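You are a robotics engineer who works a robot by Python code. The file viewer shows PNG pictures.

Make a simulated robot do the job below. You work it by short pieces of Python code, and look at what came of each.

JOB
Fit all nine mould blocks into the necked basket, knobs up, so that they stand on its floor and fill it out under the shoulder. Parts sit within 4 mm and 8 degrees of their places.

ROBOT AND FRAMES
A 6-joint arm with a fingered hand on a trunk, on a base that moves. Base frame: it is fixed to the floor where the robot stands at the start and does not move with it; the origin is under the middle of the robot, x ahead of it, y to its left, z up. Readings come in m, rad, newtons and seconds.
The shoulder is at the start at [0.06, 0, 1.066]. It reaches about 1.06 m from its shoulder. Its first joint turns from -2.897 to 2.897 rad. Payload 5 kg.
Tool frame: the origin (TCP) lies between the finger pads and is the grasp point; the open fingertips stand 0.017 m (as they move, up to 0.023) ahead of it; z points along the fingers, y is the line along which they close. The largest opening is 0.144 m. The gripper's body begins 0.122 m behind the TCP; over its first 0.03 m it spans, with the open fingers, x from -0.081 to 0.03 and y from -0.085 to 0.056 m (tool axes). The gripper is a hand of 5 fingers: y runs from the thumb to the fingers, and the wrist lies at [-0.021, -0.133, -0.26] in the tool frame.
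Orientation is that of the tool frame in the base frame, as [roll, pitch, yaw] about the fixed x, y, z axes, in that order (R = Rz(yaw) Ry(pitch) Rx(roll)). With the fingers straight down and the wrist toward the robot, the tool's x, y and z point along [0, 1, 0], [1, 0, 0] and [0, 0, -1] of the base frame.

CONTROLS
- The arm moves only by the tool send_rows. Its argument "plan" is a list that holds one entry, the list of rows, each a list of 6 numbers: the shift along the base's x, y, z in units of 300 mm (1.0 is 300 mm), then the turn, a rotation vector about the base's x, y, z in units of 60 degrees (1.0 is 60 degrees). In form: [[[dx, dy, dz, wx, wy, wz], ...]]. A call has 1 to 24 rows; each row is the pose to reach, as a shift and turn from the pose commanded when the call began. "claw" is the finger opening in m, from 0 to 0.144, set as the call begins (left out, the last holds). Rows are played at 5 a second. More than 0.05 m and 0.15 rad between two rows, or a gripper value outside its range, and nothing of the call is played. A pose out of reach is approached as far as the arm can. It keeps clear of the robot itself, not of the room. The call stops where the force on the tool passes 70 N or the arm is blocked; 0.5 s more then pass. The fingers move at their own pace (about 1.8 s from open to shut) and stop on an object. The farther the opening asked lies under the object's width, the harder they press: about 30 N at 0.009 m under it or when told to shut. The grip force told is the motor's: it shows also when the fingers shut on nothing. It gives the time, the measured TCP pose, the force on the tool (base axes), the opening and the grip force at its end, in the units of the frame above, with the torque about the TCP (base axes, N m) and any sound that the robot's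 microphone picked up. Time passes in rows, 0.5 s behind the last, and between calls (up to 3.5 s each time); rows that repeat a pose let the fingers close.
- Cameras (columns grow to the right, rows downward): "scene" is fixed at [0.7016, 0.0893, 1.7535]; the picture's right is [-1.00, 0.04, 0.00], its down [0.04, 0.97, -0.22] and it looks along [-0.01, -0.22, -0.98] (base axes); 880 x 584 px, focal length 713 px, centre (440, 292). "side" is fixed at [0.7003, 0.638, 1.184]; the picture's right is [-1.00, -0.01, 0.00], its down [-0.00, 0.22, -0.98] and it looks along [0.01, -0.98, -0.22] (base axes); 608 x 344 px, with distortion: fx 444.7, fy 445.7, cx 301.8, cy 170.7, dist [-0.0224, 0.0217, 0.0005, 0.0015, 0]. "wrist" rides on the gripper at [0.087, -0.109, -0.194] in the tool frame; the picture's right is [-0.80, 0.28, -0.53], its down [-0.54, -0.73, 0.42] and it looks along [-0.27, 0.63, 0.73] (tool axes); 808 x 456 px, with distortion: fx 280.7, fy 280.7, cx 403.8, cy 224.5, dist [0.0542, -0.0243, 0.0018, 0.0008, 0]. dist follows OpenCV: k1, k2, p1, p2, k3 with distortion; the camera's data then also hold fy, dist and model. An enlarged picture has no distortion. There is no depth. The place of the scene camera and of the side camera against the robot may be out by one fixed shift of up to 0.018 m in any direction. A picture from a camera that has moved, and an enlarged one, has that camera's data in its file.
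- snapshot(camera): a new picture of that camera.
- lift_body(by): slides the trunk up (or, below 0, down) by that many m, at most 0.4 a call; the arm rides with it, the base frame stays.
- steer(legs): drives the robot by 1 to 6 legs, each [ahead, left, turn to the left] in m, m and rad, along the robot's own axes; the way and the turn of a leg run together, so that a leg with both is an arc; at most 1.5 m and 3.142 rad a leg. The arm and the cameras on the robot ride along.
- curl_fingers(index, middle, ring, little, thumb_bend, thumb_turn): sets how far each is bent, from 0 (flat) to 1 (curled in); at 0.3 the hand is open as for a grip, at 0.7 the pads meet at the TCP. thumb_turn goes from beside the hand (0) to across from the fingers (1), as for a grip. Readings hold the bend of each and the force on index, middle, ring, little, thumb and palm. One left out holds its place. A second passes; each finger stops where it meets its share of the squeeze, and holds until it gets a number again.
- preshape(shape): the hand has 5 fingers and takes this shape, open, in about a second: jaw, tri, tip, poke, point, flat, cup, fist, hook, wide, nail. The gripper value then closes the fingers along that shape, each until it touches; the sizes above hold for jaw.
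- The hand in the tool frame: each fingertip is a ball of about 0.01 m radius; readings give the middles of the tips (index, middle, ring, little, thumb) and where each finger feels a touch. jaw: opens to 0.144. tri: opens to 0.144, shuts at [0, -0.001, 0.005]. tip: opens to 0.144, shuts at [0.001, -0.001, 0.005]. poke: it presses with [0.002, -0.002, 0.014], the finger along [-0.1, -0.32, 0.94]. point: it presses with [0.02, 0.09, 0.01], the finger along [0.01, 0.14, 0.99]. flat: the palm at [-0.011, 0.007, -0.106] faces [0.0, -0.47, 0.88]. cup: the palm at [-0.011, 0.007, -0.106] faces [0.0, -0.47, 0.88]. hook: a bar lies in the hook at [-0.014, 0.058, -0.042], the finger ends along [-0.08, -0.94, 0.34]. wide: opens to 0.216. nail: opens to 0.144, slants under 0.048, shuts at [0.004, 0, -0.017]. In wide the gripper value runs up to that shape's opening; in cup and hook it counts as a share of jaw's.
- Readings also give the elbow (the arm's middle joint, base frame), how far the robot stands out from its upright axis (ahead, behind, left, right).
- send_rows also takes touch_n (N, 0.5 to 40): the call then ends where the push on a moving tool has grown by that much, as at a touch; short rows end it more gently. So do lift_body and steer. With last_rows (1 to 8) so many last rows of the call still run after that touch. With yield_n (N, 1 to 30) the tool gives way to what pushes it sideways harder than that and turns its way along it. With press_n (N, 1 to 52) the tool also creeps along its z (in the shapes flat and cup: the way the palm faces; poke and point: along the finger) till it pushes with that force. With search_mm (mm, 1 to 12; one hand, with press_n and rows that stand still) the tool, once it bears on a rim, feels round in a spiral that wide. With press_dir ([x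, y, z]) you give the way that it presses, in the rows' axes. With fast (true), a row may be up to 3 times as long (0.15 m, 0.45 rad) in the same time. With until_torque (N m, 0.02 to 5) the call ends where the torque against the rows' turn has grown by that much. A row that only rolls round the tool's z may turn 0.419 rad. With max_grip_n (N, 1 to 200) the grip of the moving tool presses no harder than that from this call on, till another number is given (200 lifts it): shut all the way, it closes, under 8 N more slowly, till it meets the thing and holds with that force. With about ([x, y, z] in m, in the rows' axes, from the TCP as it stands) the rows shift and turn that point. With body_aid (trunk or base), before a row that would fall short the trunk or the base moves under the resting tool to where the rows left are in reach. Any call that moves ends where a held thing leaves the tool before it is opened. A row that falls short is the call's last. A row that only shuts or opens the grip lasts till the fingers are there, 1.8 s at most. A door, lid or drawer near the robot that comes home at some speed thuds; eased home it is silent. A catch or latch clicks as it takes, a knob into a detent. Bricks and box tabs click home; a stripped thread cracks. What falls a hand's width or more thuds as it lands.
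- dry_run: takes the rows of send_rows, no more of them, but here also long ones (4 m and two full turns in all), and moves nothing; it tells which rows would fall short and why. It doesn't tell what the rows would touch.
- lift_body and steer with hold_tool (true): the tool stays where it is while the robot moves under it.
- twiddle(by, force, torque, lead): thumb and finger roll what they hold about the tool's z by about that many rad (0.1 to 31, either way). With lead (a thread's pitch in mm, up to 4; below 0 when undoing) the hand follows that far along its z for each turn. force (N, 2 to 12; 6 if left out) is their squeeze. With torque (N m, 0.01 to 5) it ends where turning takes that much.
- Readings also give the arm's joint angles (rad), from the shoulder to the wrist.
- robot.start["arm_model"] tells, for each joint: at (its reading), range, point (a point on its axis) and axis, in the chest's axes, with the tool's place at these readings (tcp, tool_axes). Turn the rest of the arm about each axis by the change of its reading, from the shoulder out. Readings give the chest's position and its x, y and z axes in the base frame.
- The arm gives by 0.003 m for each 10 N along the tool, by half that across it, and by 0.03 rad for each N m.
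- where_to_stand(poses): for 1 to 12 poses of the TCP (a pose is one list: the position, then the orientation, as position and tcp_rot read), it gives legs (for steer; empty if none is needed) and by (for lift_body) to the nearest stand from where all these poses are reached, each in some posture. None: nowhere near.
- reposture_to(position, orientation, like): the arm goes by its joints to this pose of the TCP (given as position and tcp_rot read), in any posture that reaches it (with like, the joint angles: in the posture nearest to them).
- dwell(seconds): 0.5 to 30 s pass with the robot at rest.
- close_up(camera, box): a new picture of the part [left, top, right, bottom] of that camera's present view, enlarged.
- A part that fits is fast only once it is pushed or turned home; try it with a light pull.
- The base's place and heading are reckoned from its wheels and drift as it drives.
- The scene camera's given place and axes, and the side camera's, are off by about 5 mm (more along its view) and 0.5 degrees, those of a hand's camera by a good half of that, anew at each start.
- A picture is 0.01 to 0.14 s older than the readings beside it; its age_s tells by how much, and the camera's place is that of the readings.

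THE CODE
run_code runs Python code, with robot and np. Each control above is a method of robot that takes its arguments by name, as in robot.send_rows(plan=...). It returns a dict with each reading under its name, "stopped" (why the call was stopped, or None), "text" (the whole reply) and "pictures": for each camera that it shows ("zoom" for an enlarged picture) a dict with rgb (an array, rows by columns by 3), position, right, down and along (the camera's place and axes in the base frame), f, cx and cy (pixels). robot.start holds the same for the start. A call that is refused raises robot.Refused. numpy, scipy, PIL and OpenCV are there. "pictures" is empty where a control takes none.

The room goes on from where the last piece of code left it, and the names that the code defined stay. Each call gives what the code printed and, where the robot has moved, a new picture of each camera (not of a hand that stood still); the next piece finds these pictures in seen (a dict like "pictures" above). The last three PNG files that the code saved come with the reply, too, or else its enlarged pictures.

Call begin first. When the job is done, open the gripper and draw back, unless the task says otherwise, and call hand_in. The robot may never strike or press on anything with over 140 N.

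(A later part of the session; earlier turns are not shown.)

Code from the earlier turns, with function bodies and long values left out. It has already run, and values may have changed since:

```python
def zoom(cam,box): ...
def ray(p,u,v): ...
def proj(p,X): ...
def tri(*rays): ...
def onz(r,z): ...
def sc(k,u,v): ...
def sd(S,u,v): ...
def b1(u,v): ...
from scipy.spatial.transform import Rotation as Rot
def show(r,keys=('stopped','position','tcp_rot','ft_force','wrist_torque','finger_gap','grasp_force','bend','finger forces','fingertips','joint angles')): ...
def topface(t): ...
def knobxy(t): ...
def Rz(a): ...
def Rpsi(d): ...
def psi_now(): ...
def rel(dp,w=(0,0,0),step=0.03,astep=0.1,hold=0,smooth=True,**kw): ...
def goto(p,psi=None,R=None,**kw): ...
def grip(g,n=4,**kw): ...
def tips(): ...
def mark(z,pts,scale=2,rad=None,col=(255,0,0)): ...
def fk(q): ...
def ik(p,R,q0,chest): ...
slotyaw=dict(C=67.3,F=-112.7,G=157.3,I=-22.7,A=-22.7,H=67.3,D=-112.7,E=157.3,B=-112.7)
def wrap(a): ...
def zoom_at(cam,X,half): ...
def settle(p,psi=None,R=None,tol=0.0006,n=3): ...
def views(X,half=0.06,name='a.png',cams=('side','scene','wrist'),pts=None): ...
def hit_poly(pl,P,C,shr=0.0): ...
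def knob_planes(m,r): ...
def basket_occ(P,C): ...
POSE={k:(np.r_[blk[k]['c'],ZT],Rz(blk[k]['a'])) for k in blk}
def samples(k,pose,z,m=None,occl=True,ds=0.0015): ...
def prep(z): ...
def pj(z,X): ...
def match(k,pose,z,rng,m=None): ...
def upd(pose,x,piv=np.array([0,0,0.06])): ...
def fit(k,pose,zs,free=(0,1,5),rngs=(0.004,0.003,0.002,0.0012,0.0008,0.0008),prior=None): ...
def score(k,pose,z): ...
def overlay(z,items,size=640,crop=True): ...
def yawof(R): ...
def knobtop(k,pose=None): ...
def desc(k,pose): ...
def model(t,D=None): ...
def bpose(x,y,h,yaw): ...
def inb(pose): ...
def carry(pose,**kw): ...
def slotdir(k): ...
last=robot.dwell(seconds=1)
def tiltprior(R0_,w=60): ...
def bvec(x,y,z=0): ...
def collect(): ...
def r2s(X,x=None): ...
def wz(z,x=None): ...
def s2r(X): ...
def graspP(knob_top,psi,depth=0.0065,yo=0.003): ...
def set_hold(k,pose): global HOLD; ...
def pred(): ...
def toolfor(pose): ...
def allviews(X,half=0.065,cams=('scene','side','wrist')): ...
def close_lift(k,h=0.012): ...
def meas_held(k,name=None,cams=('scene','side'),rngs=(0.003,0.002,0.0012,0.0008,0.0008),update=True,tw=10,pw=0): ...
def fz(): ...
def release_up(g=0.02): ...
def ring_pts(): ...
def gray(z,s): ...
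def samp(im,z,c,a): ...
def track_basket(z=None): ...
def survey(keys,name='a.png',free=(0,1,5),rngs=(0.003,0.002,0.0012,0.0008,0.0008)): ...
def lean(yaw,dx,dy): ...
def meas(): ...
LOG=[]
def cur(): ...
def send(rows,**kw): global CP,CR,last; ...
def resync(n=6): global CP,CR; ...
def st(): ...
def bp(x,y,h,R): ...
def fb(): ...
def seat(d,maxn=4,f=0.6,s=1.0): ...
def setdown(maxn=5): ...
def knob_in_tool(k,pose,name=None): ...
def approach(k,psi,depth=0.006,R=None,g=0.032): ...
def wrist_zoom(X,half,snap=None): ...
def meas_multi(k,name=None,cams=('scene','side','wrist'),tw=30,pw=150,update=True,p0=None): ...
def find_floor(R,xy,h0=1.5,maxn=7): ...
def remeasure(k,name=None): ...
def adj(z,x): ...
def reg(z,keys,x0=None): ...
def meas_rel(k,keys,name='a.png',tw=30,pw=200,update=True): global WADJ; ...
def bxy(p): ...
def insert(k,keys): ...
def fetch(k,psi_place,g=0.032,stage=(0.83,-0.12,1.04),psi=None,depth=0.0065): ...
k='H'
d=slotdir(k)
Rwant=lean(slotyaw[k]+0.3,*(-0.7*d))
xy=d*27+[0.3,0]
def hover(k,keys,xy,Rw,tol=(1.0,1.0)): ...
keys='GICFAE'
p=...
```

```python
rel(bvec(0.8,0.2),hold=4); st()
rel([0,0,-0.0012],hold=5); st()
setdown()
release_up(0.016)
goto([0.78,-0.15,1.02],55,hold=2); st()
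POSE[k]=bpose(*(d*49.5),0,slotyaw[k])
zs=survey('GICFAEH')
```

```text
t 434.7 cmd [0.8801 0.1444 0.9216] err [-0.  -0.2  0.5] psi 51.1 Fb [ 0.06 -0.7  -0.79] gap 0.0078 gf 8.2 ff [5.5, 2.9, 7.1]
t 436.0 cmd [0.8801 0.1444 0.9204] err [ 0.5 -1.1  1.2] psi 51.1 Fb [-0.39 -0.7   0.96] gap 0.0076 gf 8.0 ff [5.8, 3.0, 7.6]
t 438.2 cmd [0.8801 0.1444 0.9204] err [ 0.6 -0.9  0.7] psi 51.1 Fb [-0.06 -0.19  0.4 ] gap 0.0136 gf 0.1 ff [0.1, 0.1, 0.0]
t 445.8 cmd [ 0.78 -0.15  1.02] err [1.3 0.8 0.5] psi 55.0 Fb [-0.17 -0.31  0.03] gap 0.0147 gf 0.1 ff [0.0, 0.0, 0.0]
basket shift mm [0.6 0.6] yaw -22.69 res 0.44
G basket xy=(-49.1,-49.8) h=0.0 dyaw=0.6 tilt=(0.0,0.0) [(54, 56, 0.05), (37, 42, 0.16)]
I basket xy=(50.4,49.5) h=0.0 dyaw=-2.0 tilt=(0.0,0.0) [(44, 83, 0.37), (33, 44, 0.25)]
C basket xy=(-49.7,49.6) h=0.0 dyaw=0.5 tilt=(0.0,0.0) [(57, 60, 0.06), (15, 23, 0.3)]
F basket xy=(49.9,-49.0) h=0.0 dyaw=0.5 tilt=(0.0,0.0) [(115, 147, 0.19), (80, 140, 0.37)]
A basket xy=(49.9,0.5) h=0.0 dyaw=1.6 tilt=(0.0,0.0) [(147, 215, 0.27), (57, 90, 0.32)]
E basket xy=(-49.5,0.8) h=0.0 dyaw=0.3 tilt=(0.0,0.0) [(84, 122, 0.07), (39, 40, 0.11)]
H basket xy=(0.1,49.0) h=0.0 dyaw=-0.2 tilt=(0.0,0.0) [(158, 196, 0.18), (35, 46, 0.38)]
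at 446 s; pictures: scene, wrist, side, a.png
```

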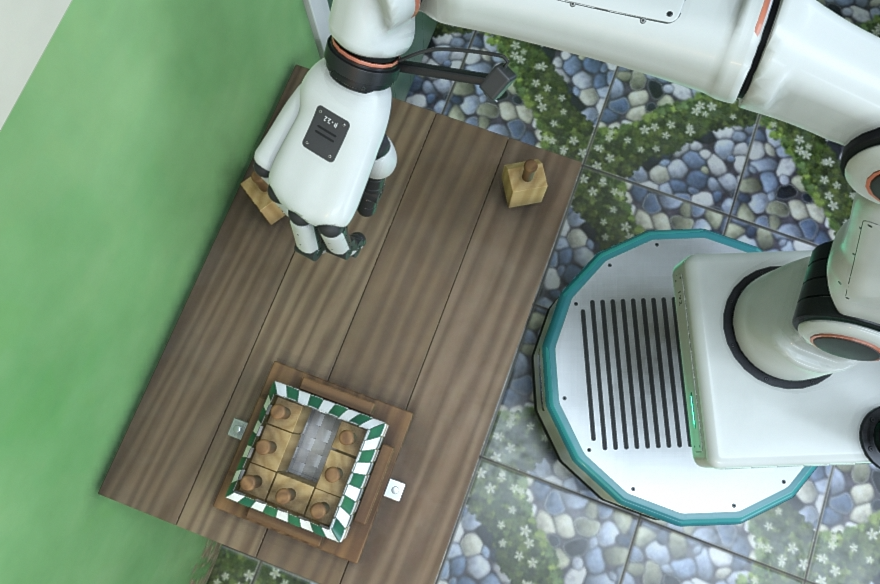

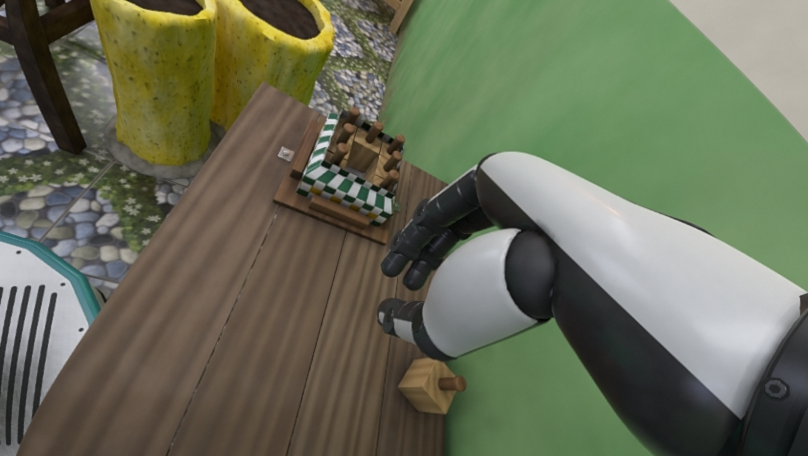

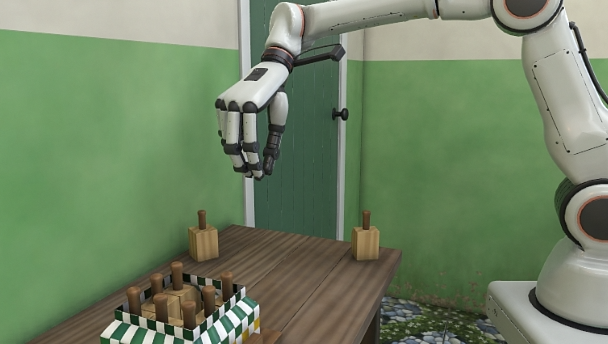

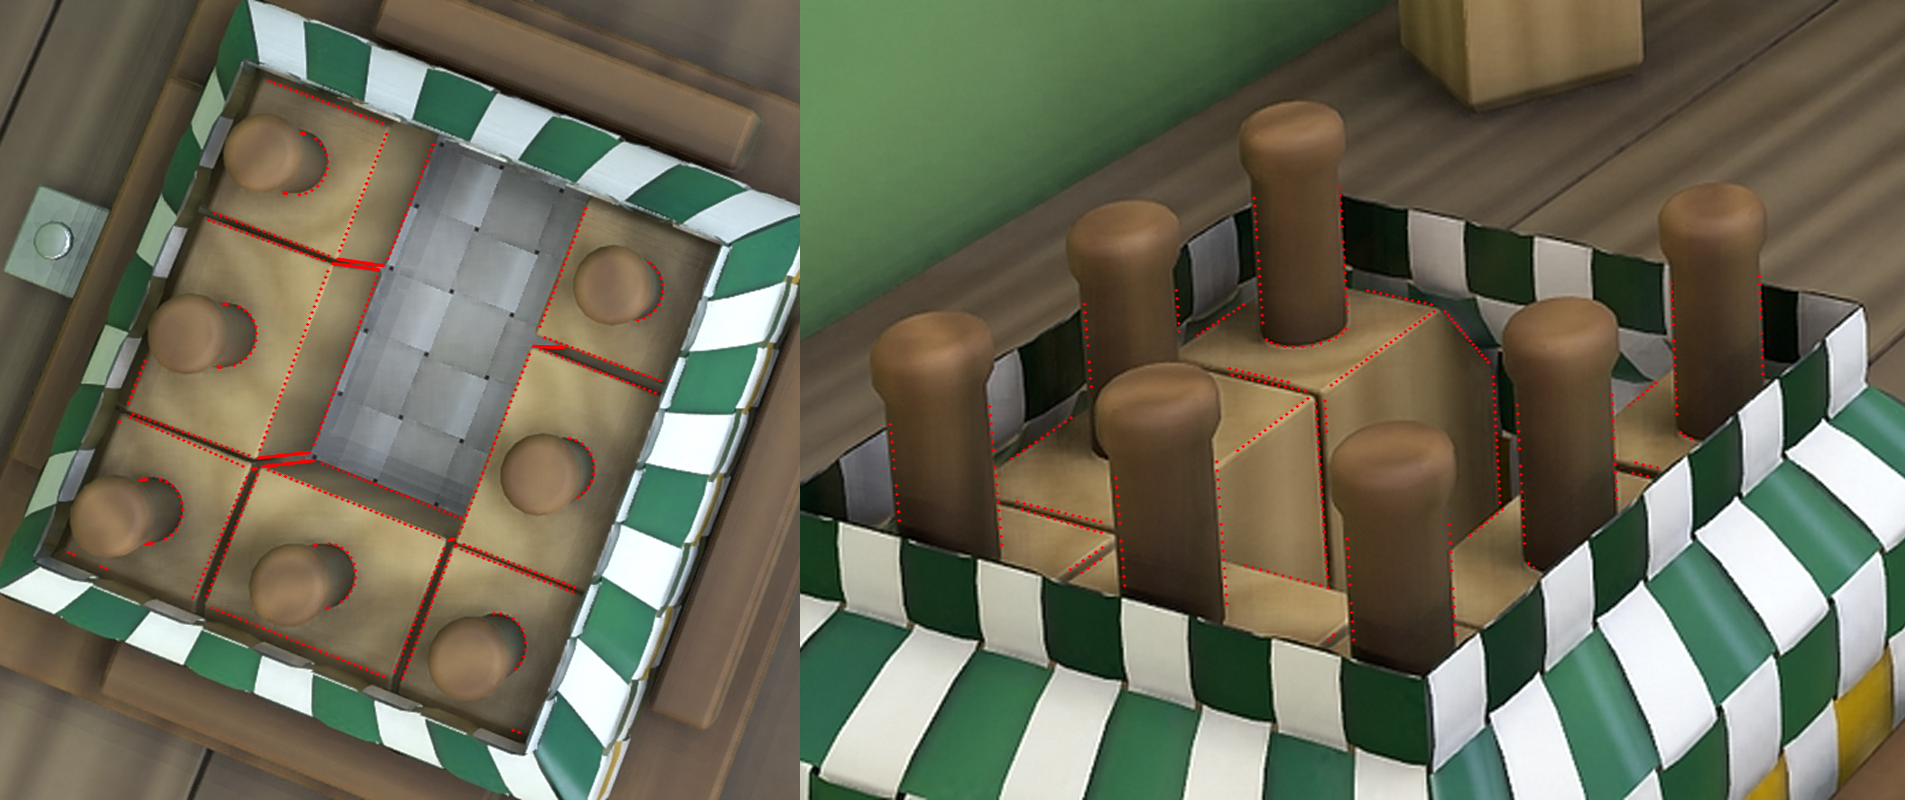

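```python
POSE['I']=bpose(50.1,49.7,0,slotyaw['I']+0.3); POSE['A']=bpose(50.2,0.4,0,slotyaw['A']+0.4)
k='D'; psi=41-wrap(slotyaw[k]-yawof(POSE[k][1]))
for z_ in (0.905,1.04):
    q,e=ik(s2r(knobtop(k))*[1,1,0]+[0,0,z_],Rpsi(psi),last['joint angles'],np.array(last['chest position'])); print(psi,q.round(2),e)
if abs(q[6])<2.93: ok=fetch(k,41,stage=(0.85,-0.07,1.04))
```

```text
72.39204358611715 [ 0.8   0.15  0.    1.9   0.02  1.75 -2.78] 3.117071486828505e-09
72.39204358611715 [ 0.8   0.06  0.    1.66 -0.18  2.14 -2.81] 3.1674296474352284e-10
psi 72.39204358611715
D t=[ 0.5709 -0.2749  0.7887] yaw=-81.4 tilt=(0.0,0.0) knob=[ 0.5699 -0.2686  0.8937] [(134, 344, 0.17), (248, 326, 0.13)] moved mm 0.2
t 451.9 cmd [ 0.5679 -0.2567  0.905 ] err [ 0.7  1.3 -0.3] psi 72.4 Fb [-0.11 -0.   -0.24] gap 0.0296 gf 0.2 ff [0.1, 0.0, 0.1]
knob in tool [0.4004 2.2278 5.0029] [(246, 343, 0.27)]
knob in tool [-0.151   1.5451  5.0048] [(241, 343, 0.26)]
t 456.3 cmd [ 0.5683 -0.2553  0.905 ] err [ 0.  -0.3  0.9] psi 72.4 Fb [-0.06 -0.15  0.55] gap 0.0064 gf 7.6 ff [4.2, 4.3, 8.2]
[[0.0069, 0.0065, 0.006], [-0.0071, 0.0078, 0.0063], None, None, [-0.0011, -0.007, 0.006]]
D basket xy=(-131.0,-449.5) h=-15.7 dyaw=30.4 tilt=(0.4,0.1) [(181, 344, 0.08), (241, 326, 0.1)] knob vs pred mm [1.6 0.6 0.5]
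t 457.8 cmd [ 0.5683 -0.2553  0.917 ] err [ 0.8  1.9 -1. ] psi 72.4 Fb [ 0.21 -0.27 -0.91] gap 0.0064 gf 8.1 ff [4.2, 4.3, 7.0]
t 465.2 cmd [ 0.85 -0.07  1.04] err [-0.2  0.5 -2. ] psi 41.0 Fb [-0.09 -0.08 -1.02] gap 0.005 gf 8.3 ff [4.1, 4.3, 7.2]
D basket xy=(56.4,-164.8) h=118.3 dyaw=-1.3 tilt=(0.5,-3.3) [(189, 357, 0.16), (237, 325, 0.17)] knob vs pred mm [ 1.3  1.6 -1.5]
at 465 s; pictures: scene, wrist, side, a.png
```

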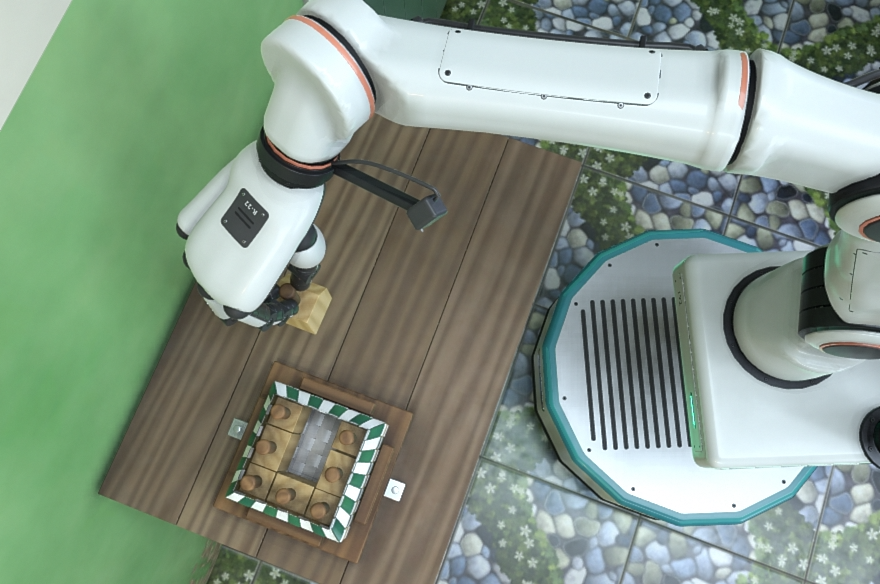

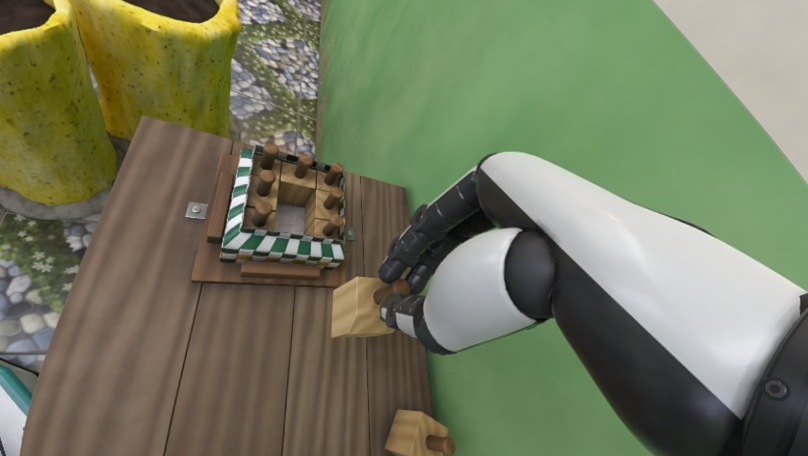

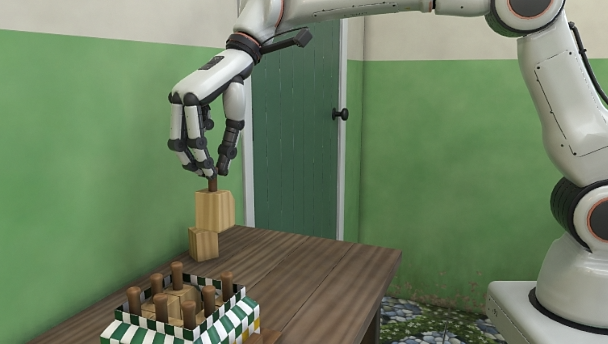

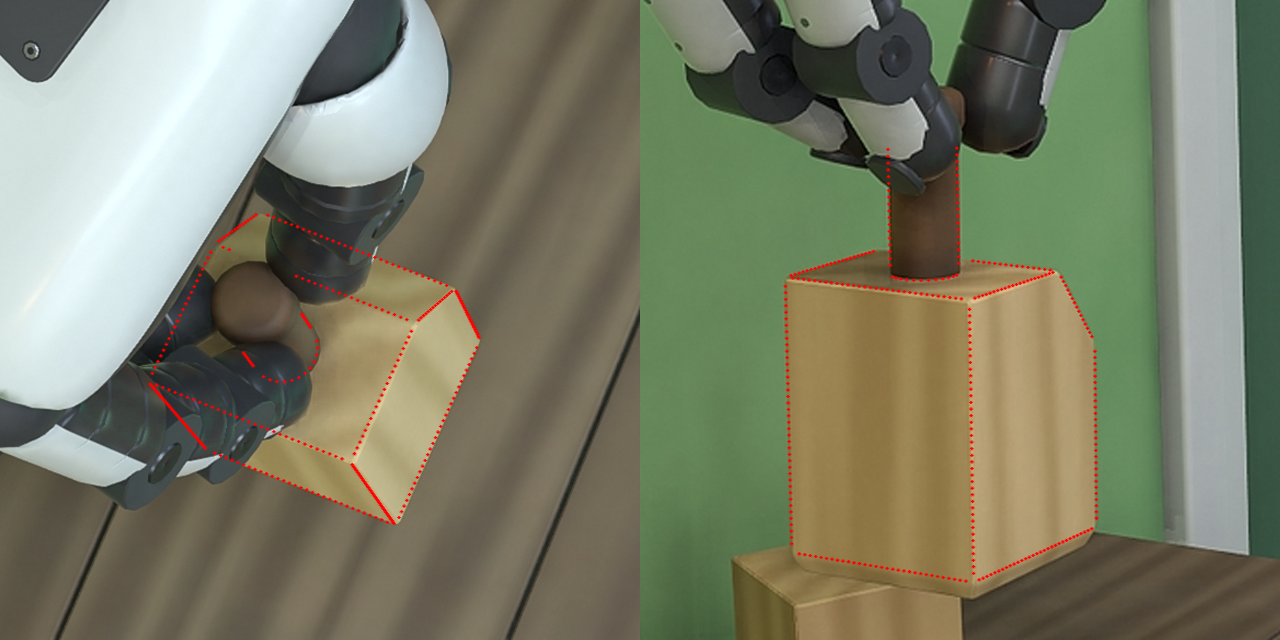

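```python
keys='GICFAEH'
d=slotdir(k); Rwant=lean(slotyaw[k]+0.3,*(-0.7*d)); print(d)
xy=d*27+[0.4,0]
p=hover(k,keys,xy,Rwant,tol=(0.8,3))
p2,info=meas_held(k,'c.png',update=False,tw=30,pw=300)
```

```text
[-0. -1.]
D basket xy=(56.3,-163.7) h=121.2 dyaw=0.3 tilt=(0.1,0.0) [(183, 365, 0.19), (243, 325, 0.14)] knob vs pred mm [-0.  -0.2  0.9]
t 469.2 cmd [0.8527 0.0859 1.0381] err [0.1 3.8 0.9] psi 42.5 Fb [-0.18  0.21 -0.74] gap 0.005 gf 7.6 ff [4.3, 4.3, 6.9]
reg [-1.3 -2.9  0.3  2.5  1.6  1.7] 397 503 0.17
D basket xy=(-0.1,-24.7) h=118.6 dyaw=0.4 tilt=(0.2,0.7) [(221, 324, 0.16), (236, 344, 0.19)] knob vs pred mm [0.7 2.2 0.6]
t 471.9 cmd [0.852  0.0836 0.9895] err [-0.2  1.9  0. ] psi 42.5 Fb [ 0.03  0.24 -1.05] gap 0.0068 gf 8.0 ff [4.7, 4.7, 7.8]
reg [-1.4 -0.6  0.4  0.7 -0.3 -2.2] 400 475 0.14
D basket xy=(-1.5,-32.7) h=69.5 dyaw=0.5 tilt=(1.0,2.6) [(191, 246, 0.14), (210, 332, 0.13)] knob vs pred mm [-0.9 -2.  -0.8]
reg [-1.8 -0.9  0.5  0.8 -0.3  2.2] 398 478 0.13
D basket xy=(-0.8,-26.9) h=69.5 dyaw=0.2 tilt=(0.4,0.8) [(221, 278, 0.13), (216, 331, 0.18)] knob vs pred mm [-0.3  0.5 -0.1]
reg [-1.6 -0.4  0.7  3.9 -1.7 -3.3] 407 476 0.13
D basket xy=(0.8,-26.6) h=69.2 dyaw=0.7 tilt=(0.1,0.8) [(203, 278, 0.14), (234, 334, 0.19)] knob vs pred mm [ 0.6  0.3 -0.3]
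D basket xy=(0.8,-26.6) h=69.1 dyaw=0.3 tilt=(-0.1,0.7) [(77, 338, 0.12), (214, 278, 0.15)] knob vs pred mm [-0.3  0.1 -0.1]
at 474 s; pictures: scene, wrist, side, a.png, b.png, c.png
```

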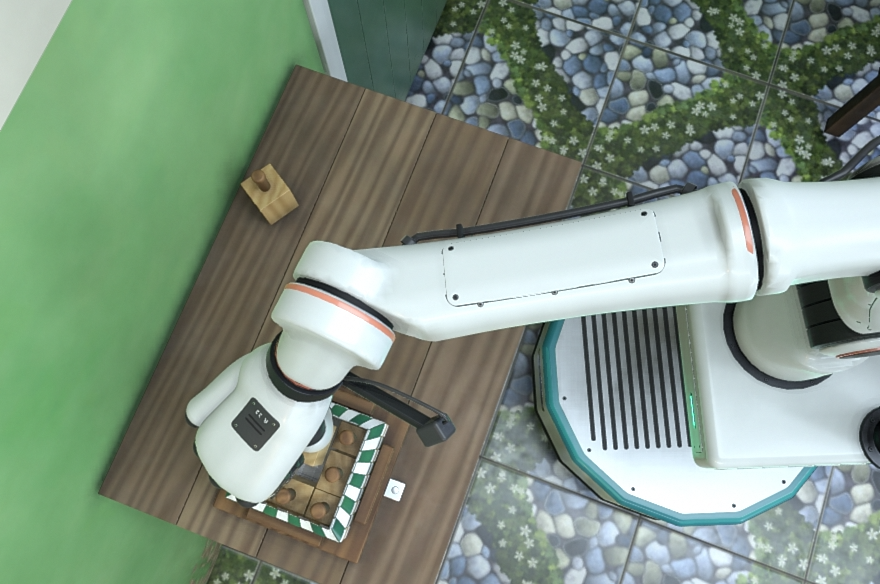

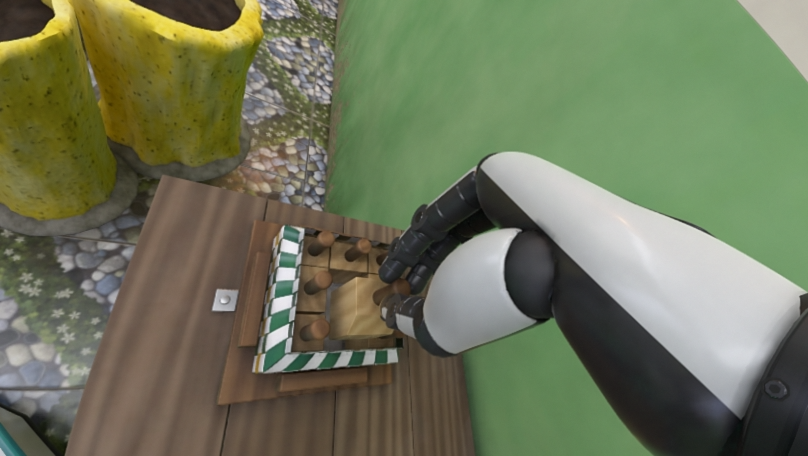

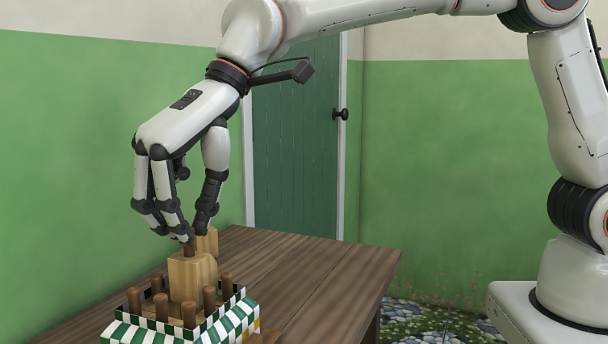

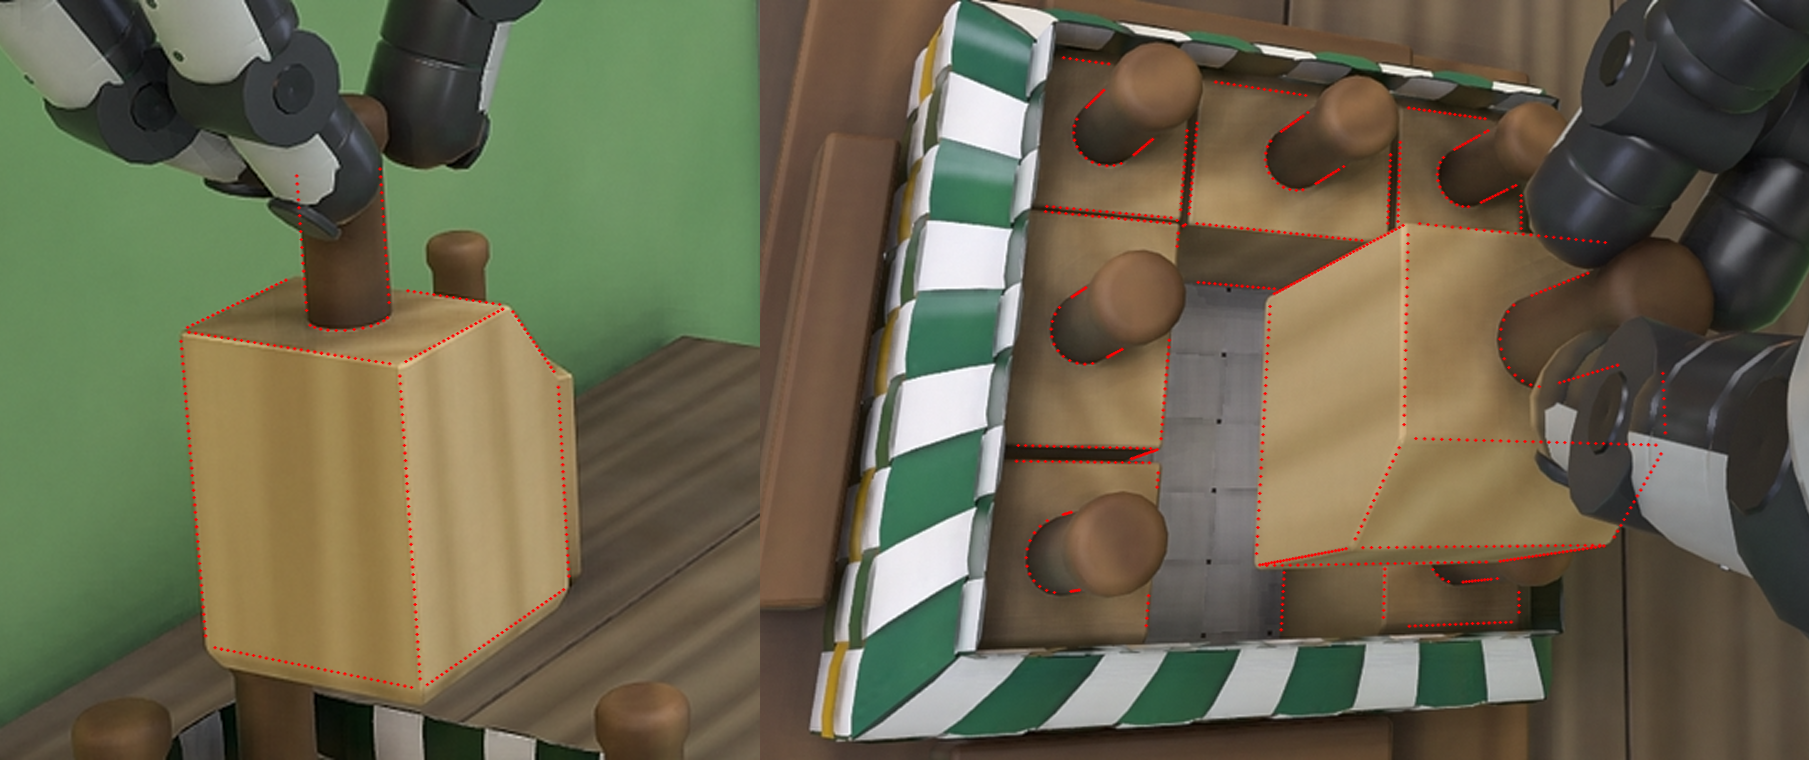

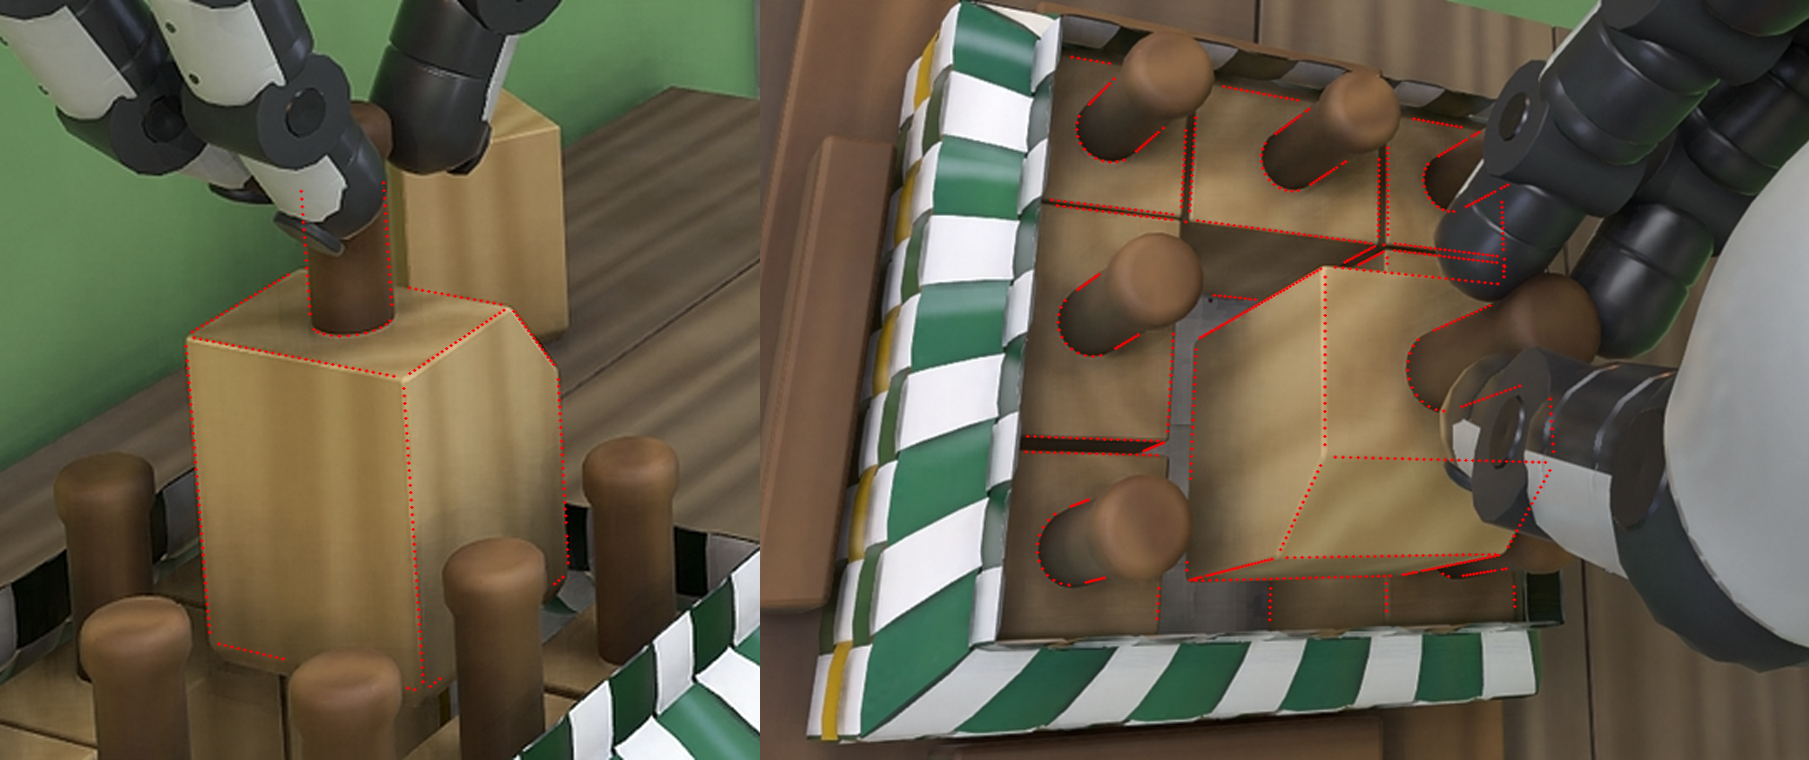

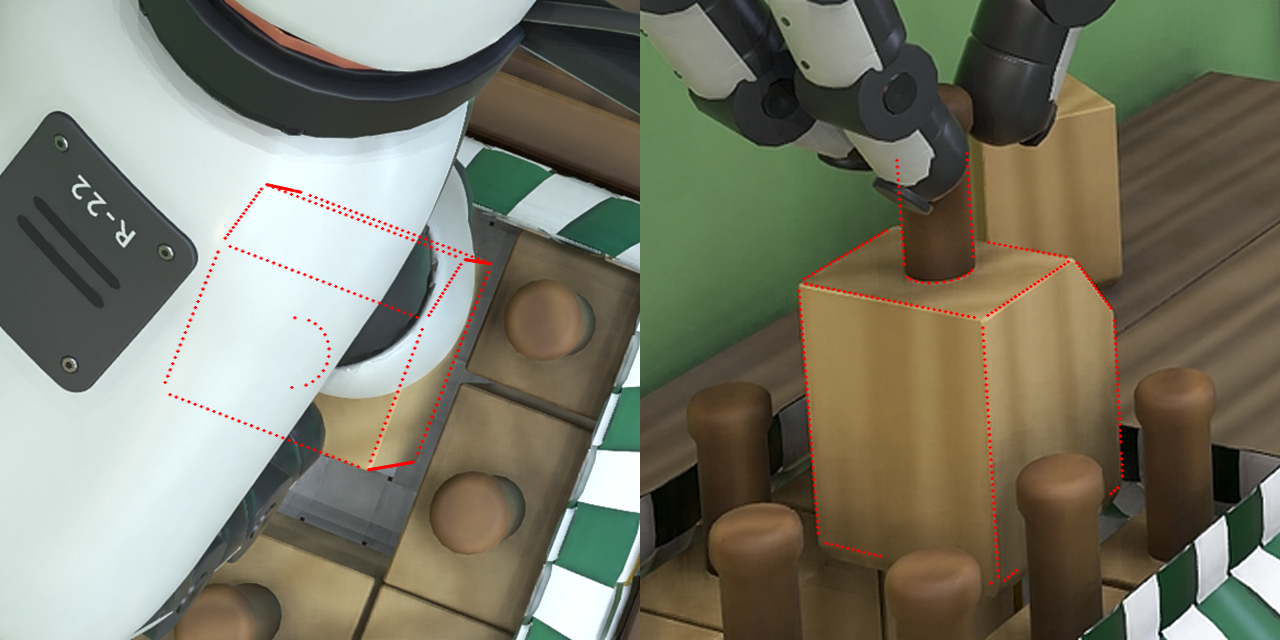

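```python
p=insert(k,keys)
if p is not None:
    Rw=pred()[1]
    carry(bp(*(xy+2*d),5,Rw),step=0.006,hold=4,touch_n=2.5); st()
    if not last['stopped']:
        hf=find_floor(Rw,xy+5*d,h0=1.2)
        rel([0,0,0.0019],hold=5); st()
        p=meas_rel(k,keys,'a.png',update=False)
        rel(bvec(*(d*(48.5-abs(bxy(p)[1]))),0.1),step=0.004,hold=5,touch_n=3); st()
        if not last['stopped']: seat(d,maxn=3,f=0.35)
        p=meas_rel(k,keys,'b.png',update=False)
```

```text
t 476.7 cmd [0.8532 0.085  0.9747] err [ 0.3  2.4 -0.1] psi 42.3 Fb [-0.19  0.12 -0.94] gap 0.0068 gf 7.4 ff [4.6, 4.6, 7.4]
reg [-1.5 -1.1  0.7  3.8 -0.9 -2.6] 384 470 0.12
D basket xy=(0.8,-25.8) h=54.7 dyaw=0.7 tilt=(0.1,0.6) [(209, 264, 0.09), (201, 313, 0.19)] knob vs pred mm [0.3 0.4 0.5]
t 480.3 cmd [0.8516 0.0821 0.925 ] err [-1.   1.7 -0.1] psi 42.3 Fb [-0.02 -0.14 -1.09] gap 0.0068 gf 8.0 ff [4.7, 4.7, 7.4]
t 481.6 cmd [0.8505 0.0793 0.9212] err [-0.6  0.4 -0.6] psi 42.3 Fb [ 0.07 -0.15 -0.92] gap 0.0059 gf 7.4 ff [4.6, 3.7, 6.5]
t 482.9 cmd [0.8505 0.0793 0.9205] err [ 1.   0.2 -0.1] psi 42.3 Fb [0.21 0.39 0.32] gap 0.0059 gf 8.2 ff [4.7, 4.1, 6.7]
floor at predicted h 0.5
t 484.2 cmd [0.8505 0.0793 0.9224] err [-0.3  1.6 -0.6] psi 42.3 Fb [-0.12 -0.12 -0.67] gap 0.006 gf 8.6 ff [4.3, 4.5, 6.9]
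reg [-0.6  1.1  1.1  8.1 -3.3  1.5] 347 481 0.22
D basket xy=(0.9,-30.9) h=1.4 dyaw=1.0 tilt=(-0.2,-0.4) [(58, 86, 0.12), (81, 158, 0.2)] knob vs pred mm [-0.5 -0.7 -0.9]
t 487.0 cmd [0.8437 0.0631 0.9225] err [ 0.5  1.3 -1. ] psi 42.3 Fb [ 0.25 -0.26 -0.65] gap 0.006 gf 8.2 ff [4.3, 4.6, 7.0]
t 488.3 cmd [0.8433 0.0621 0.9225] err [ 0.7  1.8 -0.8] psi 42.3 Fb [-0.1  -0.1  -0.91] gap 0.0061 gf 8.2 ff [4.8, 4.2, 7.2]
t 489.6 cmd [0.8429 0.0612 0.9225] err [ 1.   2.3 -1.1] psi 42.3 Fb [-0.15 -0.17 -1.  ] gap 0.0061 gf 7.9 ff [5.0, 4.3, 7.2]
t 491.0 cmd [0.8426 0.0603 0.9225] err [ 1.1 -0.3 -0.5] psi 42.3 Fb [-0.15  0.14 -1.39] gap 0.0062 gf 8.0 ff [4.8, 4.1, 6.4]
reg [-1.7 -0.5  1.1  3.1  1.9 -3.5] 399 530 0.18
D basket xy=(-0.2,-49.8) h=1.2 dyaw=-4.1 tilt=(0.4,-0.8) [(59, 85, 0.14), (45, 72, 0.18)] knob vs pred mm [ 0.6  0.  -1.1]
at 491 s; pictures: scene, wrist, side, a.png, b.png
```

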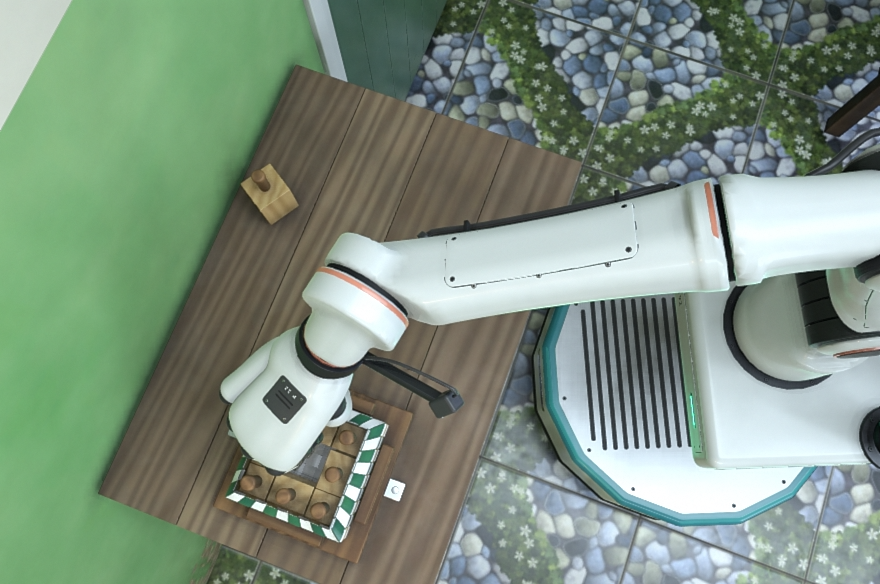

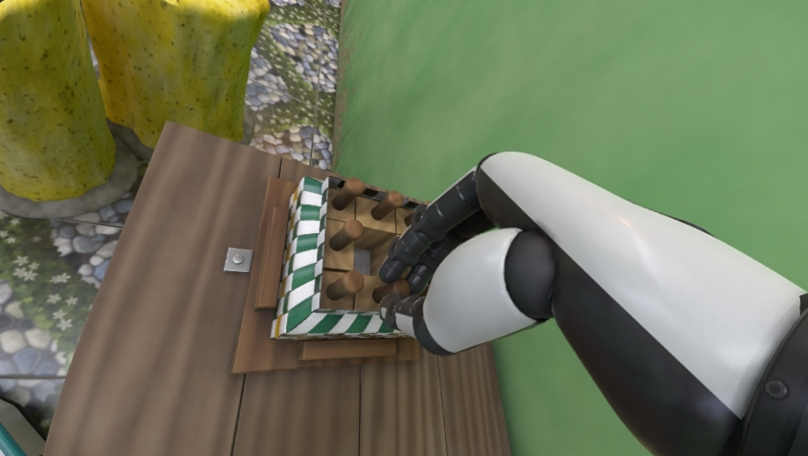

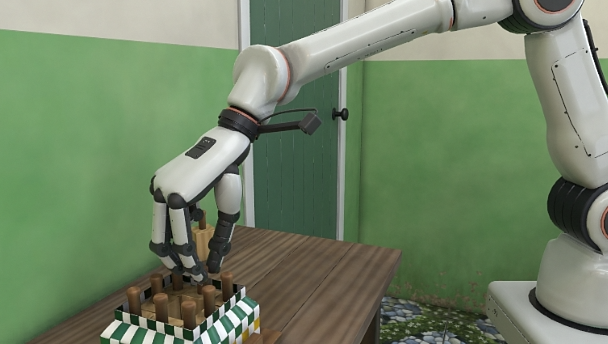

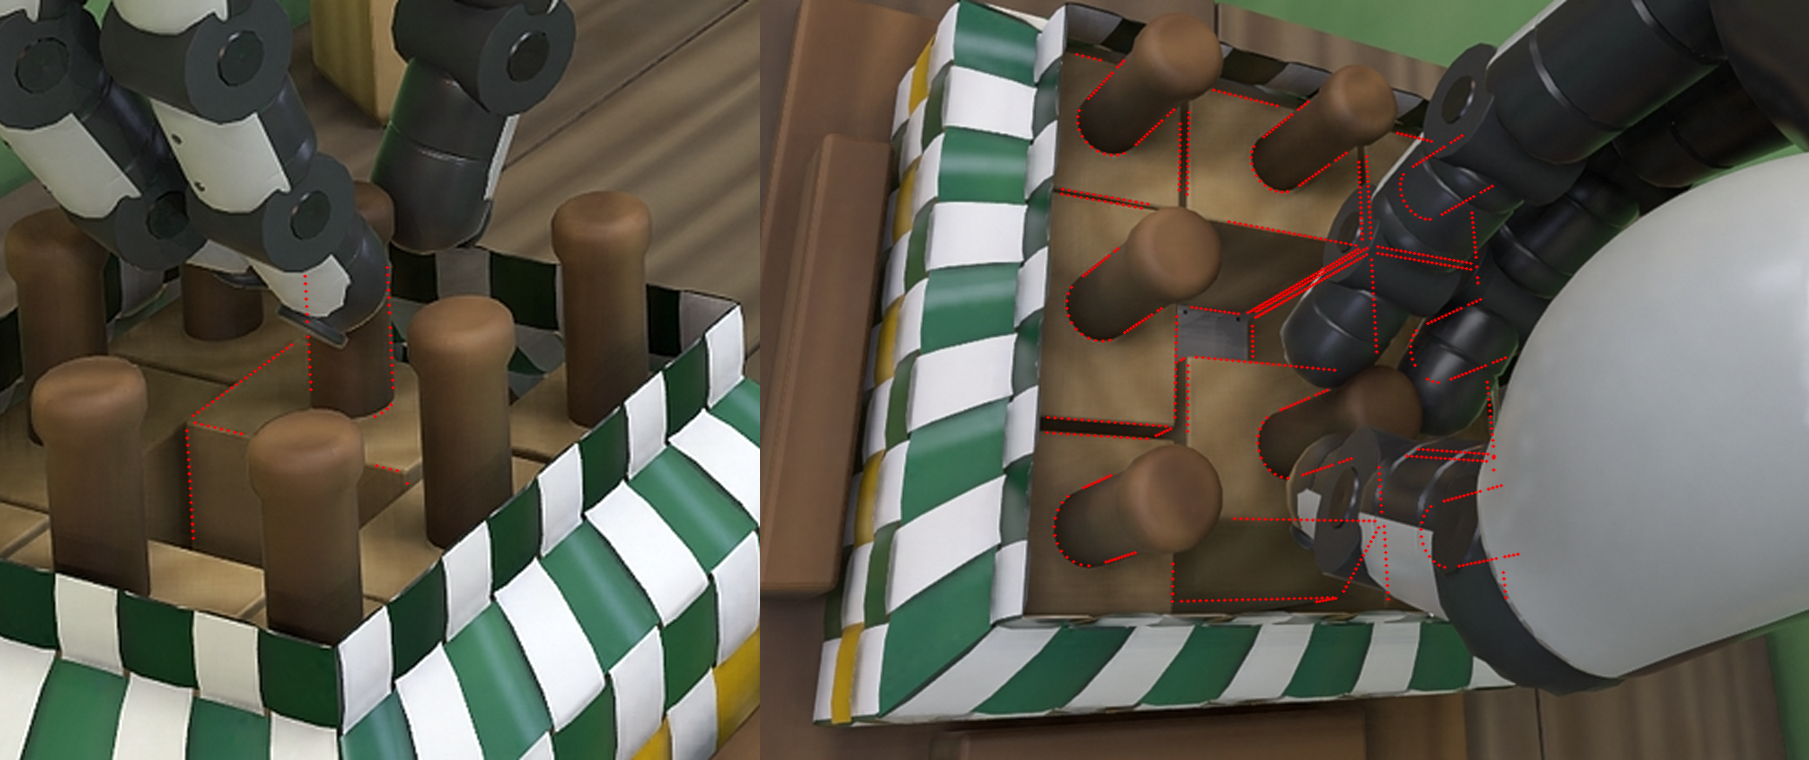

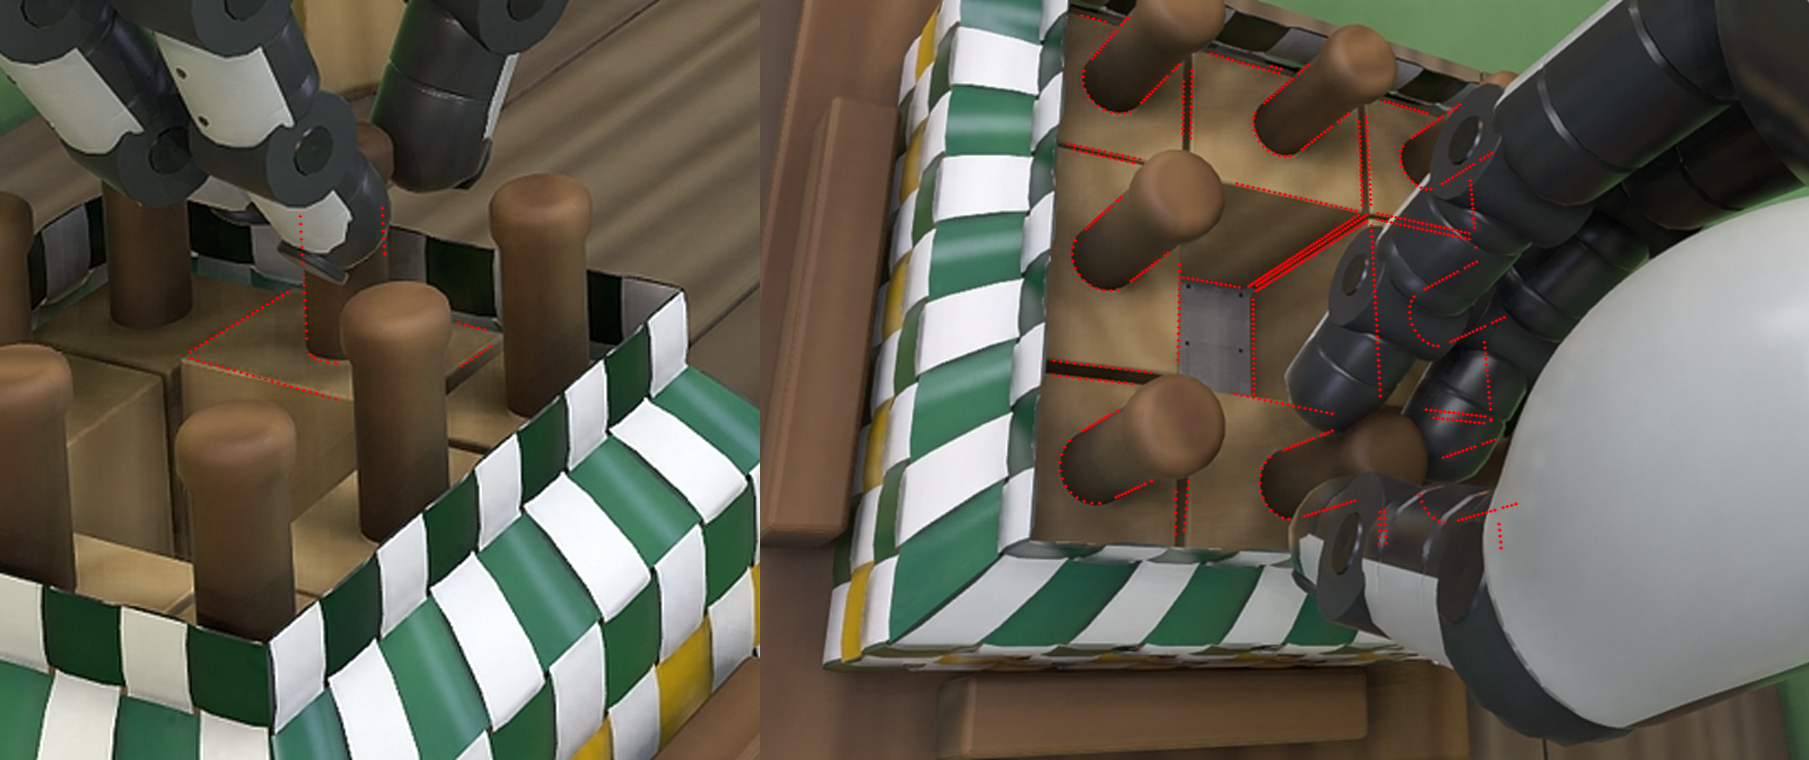

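```python
rel(bvec(0,-0.6),w=[0,0,np.radians(0.8)],hold=5); st()
rel([0,0,-0.0013],hold=5); st()
setdown()
release_up(0.016)
goto([0.78,-0.20,1.02],10,hold=2); st()
POSE[k]=bpose(*(d*49.5),0,slotyaw[k])
keep={j:POSE[j] for j in 'GICFAEH'}
zs=survey('DGICFAEH')
```

```text
t 492.3 cmd [0.8423 0.0597 0.9225] err [ 2.   1.4 -0.3] psi 43.1 Fb [ 0.19  0.74 -1.2 ] gap 0.0066 gf 7.9 ff [4.6, 4.5, 6.1]
t 493.6 cmd [0.8423 0.0597 0.9212] err [2.2 1.3 0.5] psi 43.1 Fb [0.45 1.53 1.36] gap 0.0067 gf 8.0 ff [4.8, 5.1, 6.7]
t 495.6 cmd [0.8423 0.0597 0.9212] err [ 0.1  1.1 -1. ] psi 43.1 Fb [0.08 0.54 0.58] gap 0.0133 gf 0.0 ff [0.0, 0.2, 0.1]
t 502.1 cmd [ 0.78 -0.2   1.02] err [ 0.9  0.4 -0.7] psi 10.0 Fb [ 0.11 -0.38 -0.17] gap 0.015 gf 0.1 ff [0.0, 0.0, 0.1]
basket shift mm [0.6 0.5] yaw -22.69 res 0.42
D basket xy=(0.2,-47.6) h=0.0 dyaw=-0.8 tilt=(0.0,0.0) [(119, 145, 0.07), (67, 78, 0.26)]
G basket xy=(-49.2,-49.7) h=0.0 dyaw=0.5 tilt=(0.0,0.0) [(54, 56, 0.06), (37, 42, 0.11)]
I basket xy=(50.3,49.4) h=0.0 dyaw=0.0 tilt=(0.0,0.0) [(76, 128, 0.34), (33, 45, 0.37)]
C basket xy=(-49.7,49.6) h=0.0 dyaw=0.5 tilt=(0.0,0.0) [(58, 61, 0.05), (13, 23, 0.18)]
F basket xy=(49.7,-49.0) h=0.0 dyaw=-0.2 tilt=(0.0,0.0) [(82, 91, 0.1), (82, 100, 0.2)]
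A basket xy=(49.8,0.4) h=0.0 dyaw=1.6 tilt=(0.0,0.0) [(142, 176, 0.19), (55, 89, 0.32)]
E basket xy=(-49.5,0.8) h=0.0 dyaw=0.3 tilt=(0.0,0.0) [(84, 122, 0.06), (39, 40, 0.15)]
H basket xy=(0.1,49.0) h=0.0 dyaw=-0.2 tilt=(0.0,0.0) [(166, 196, 0.2), (26, 46, 0.39)]
at 502 s; pictures: scene, wrist, side, a.png
```

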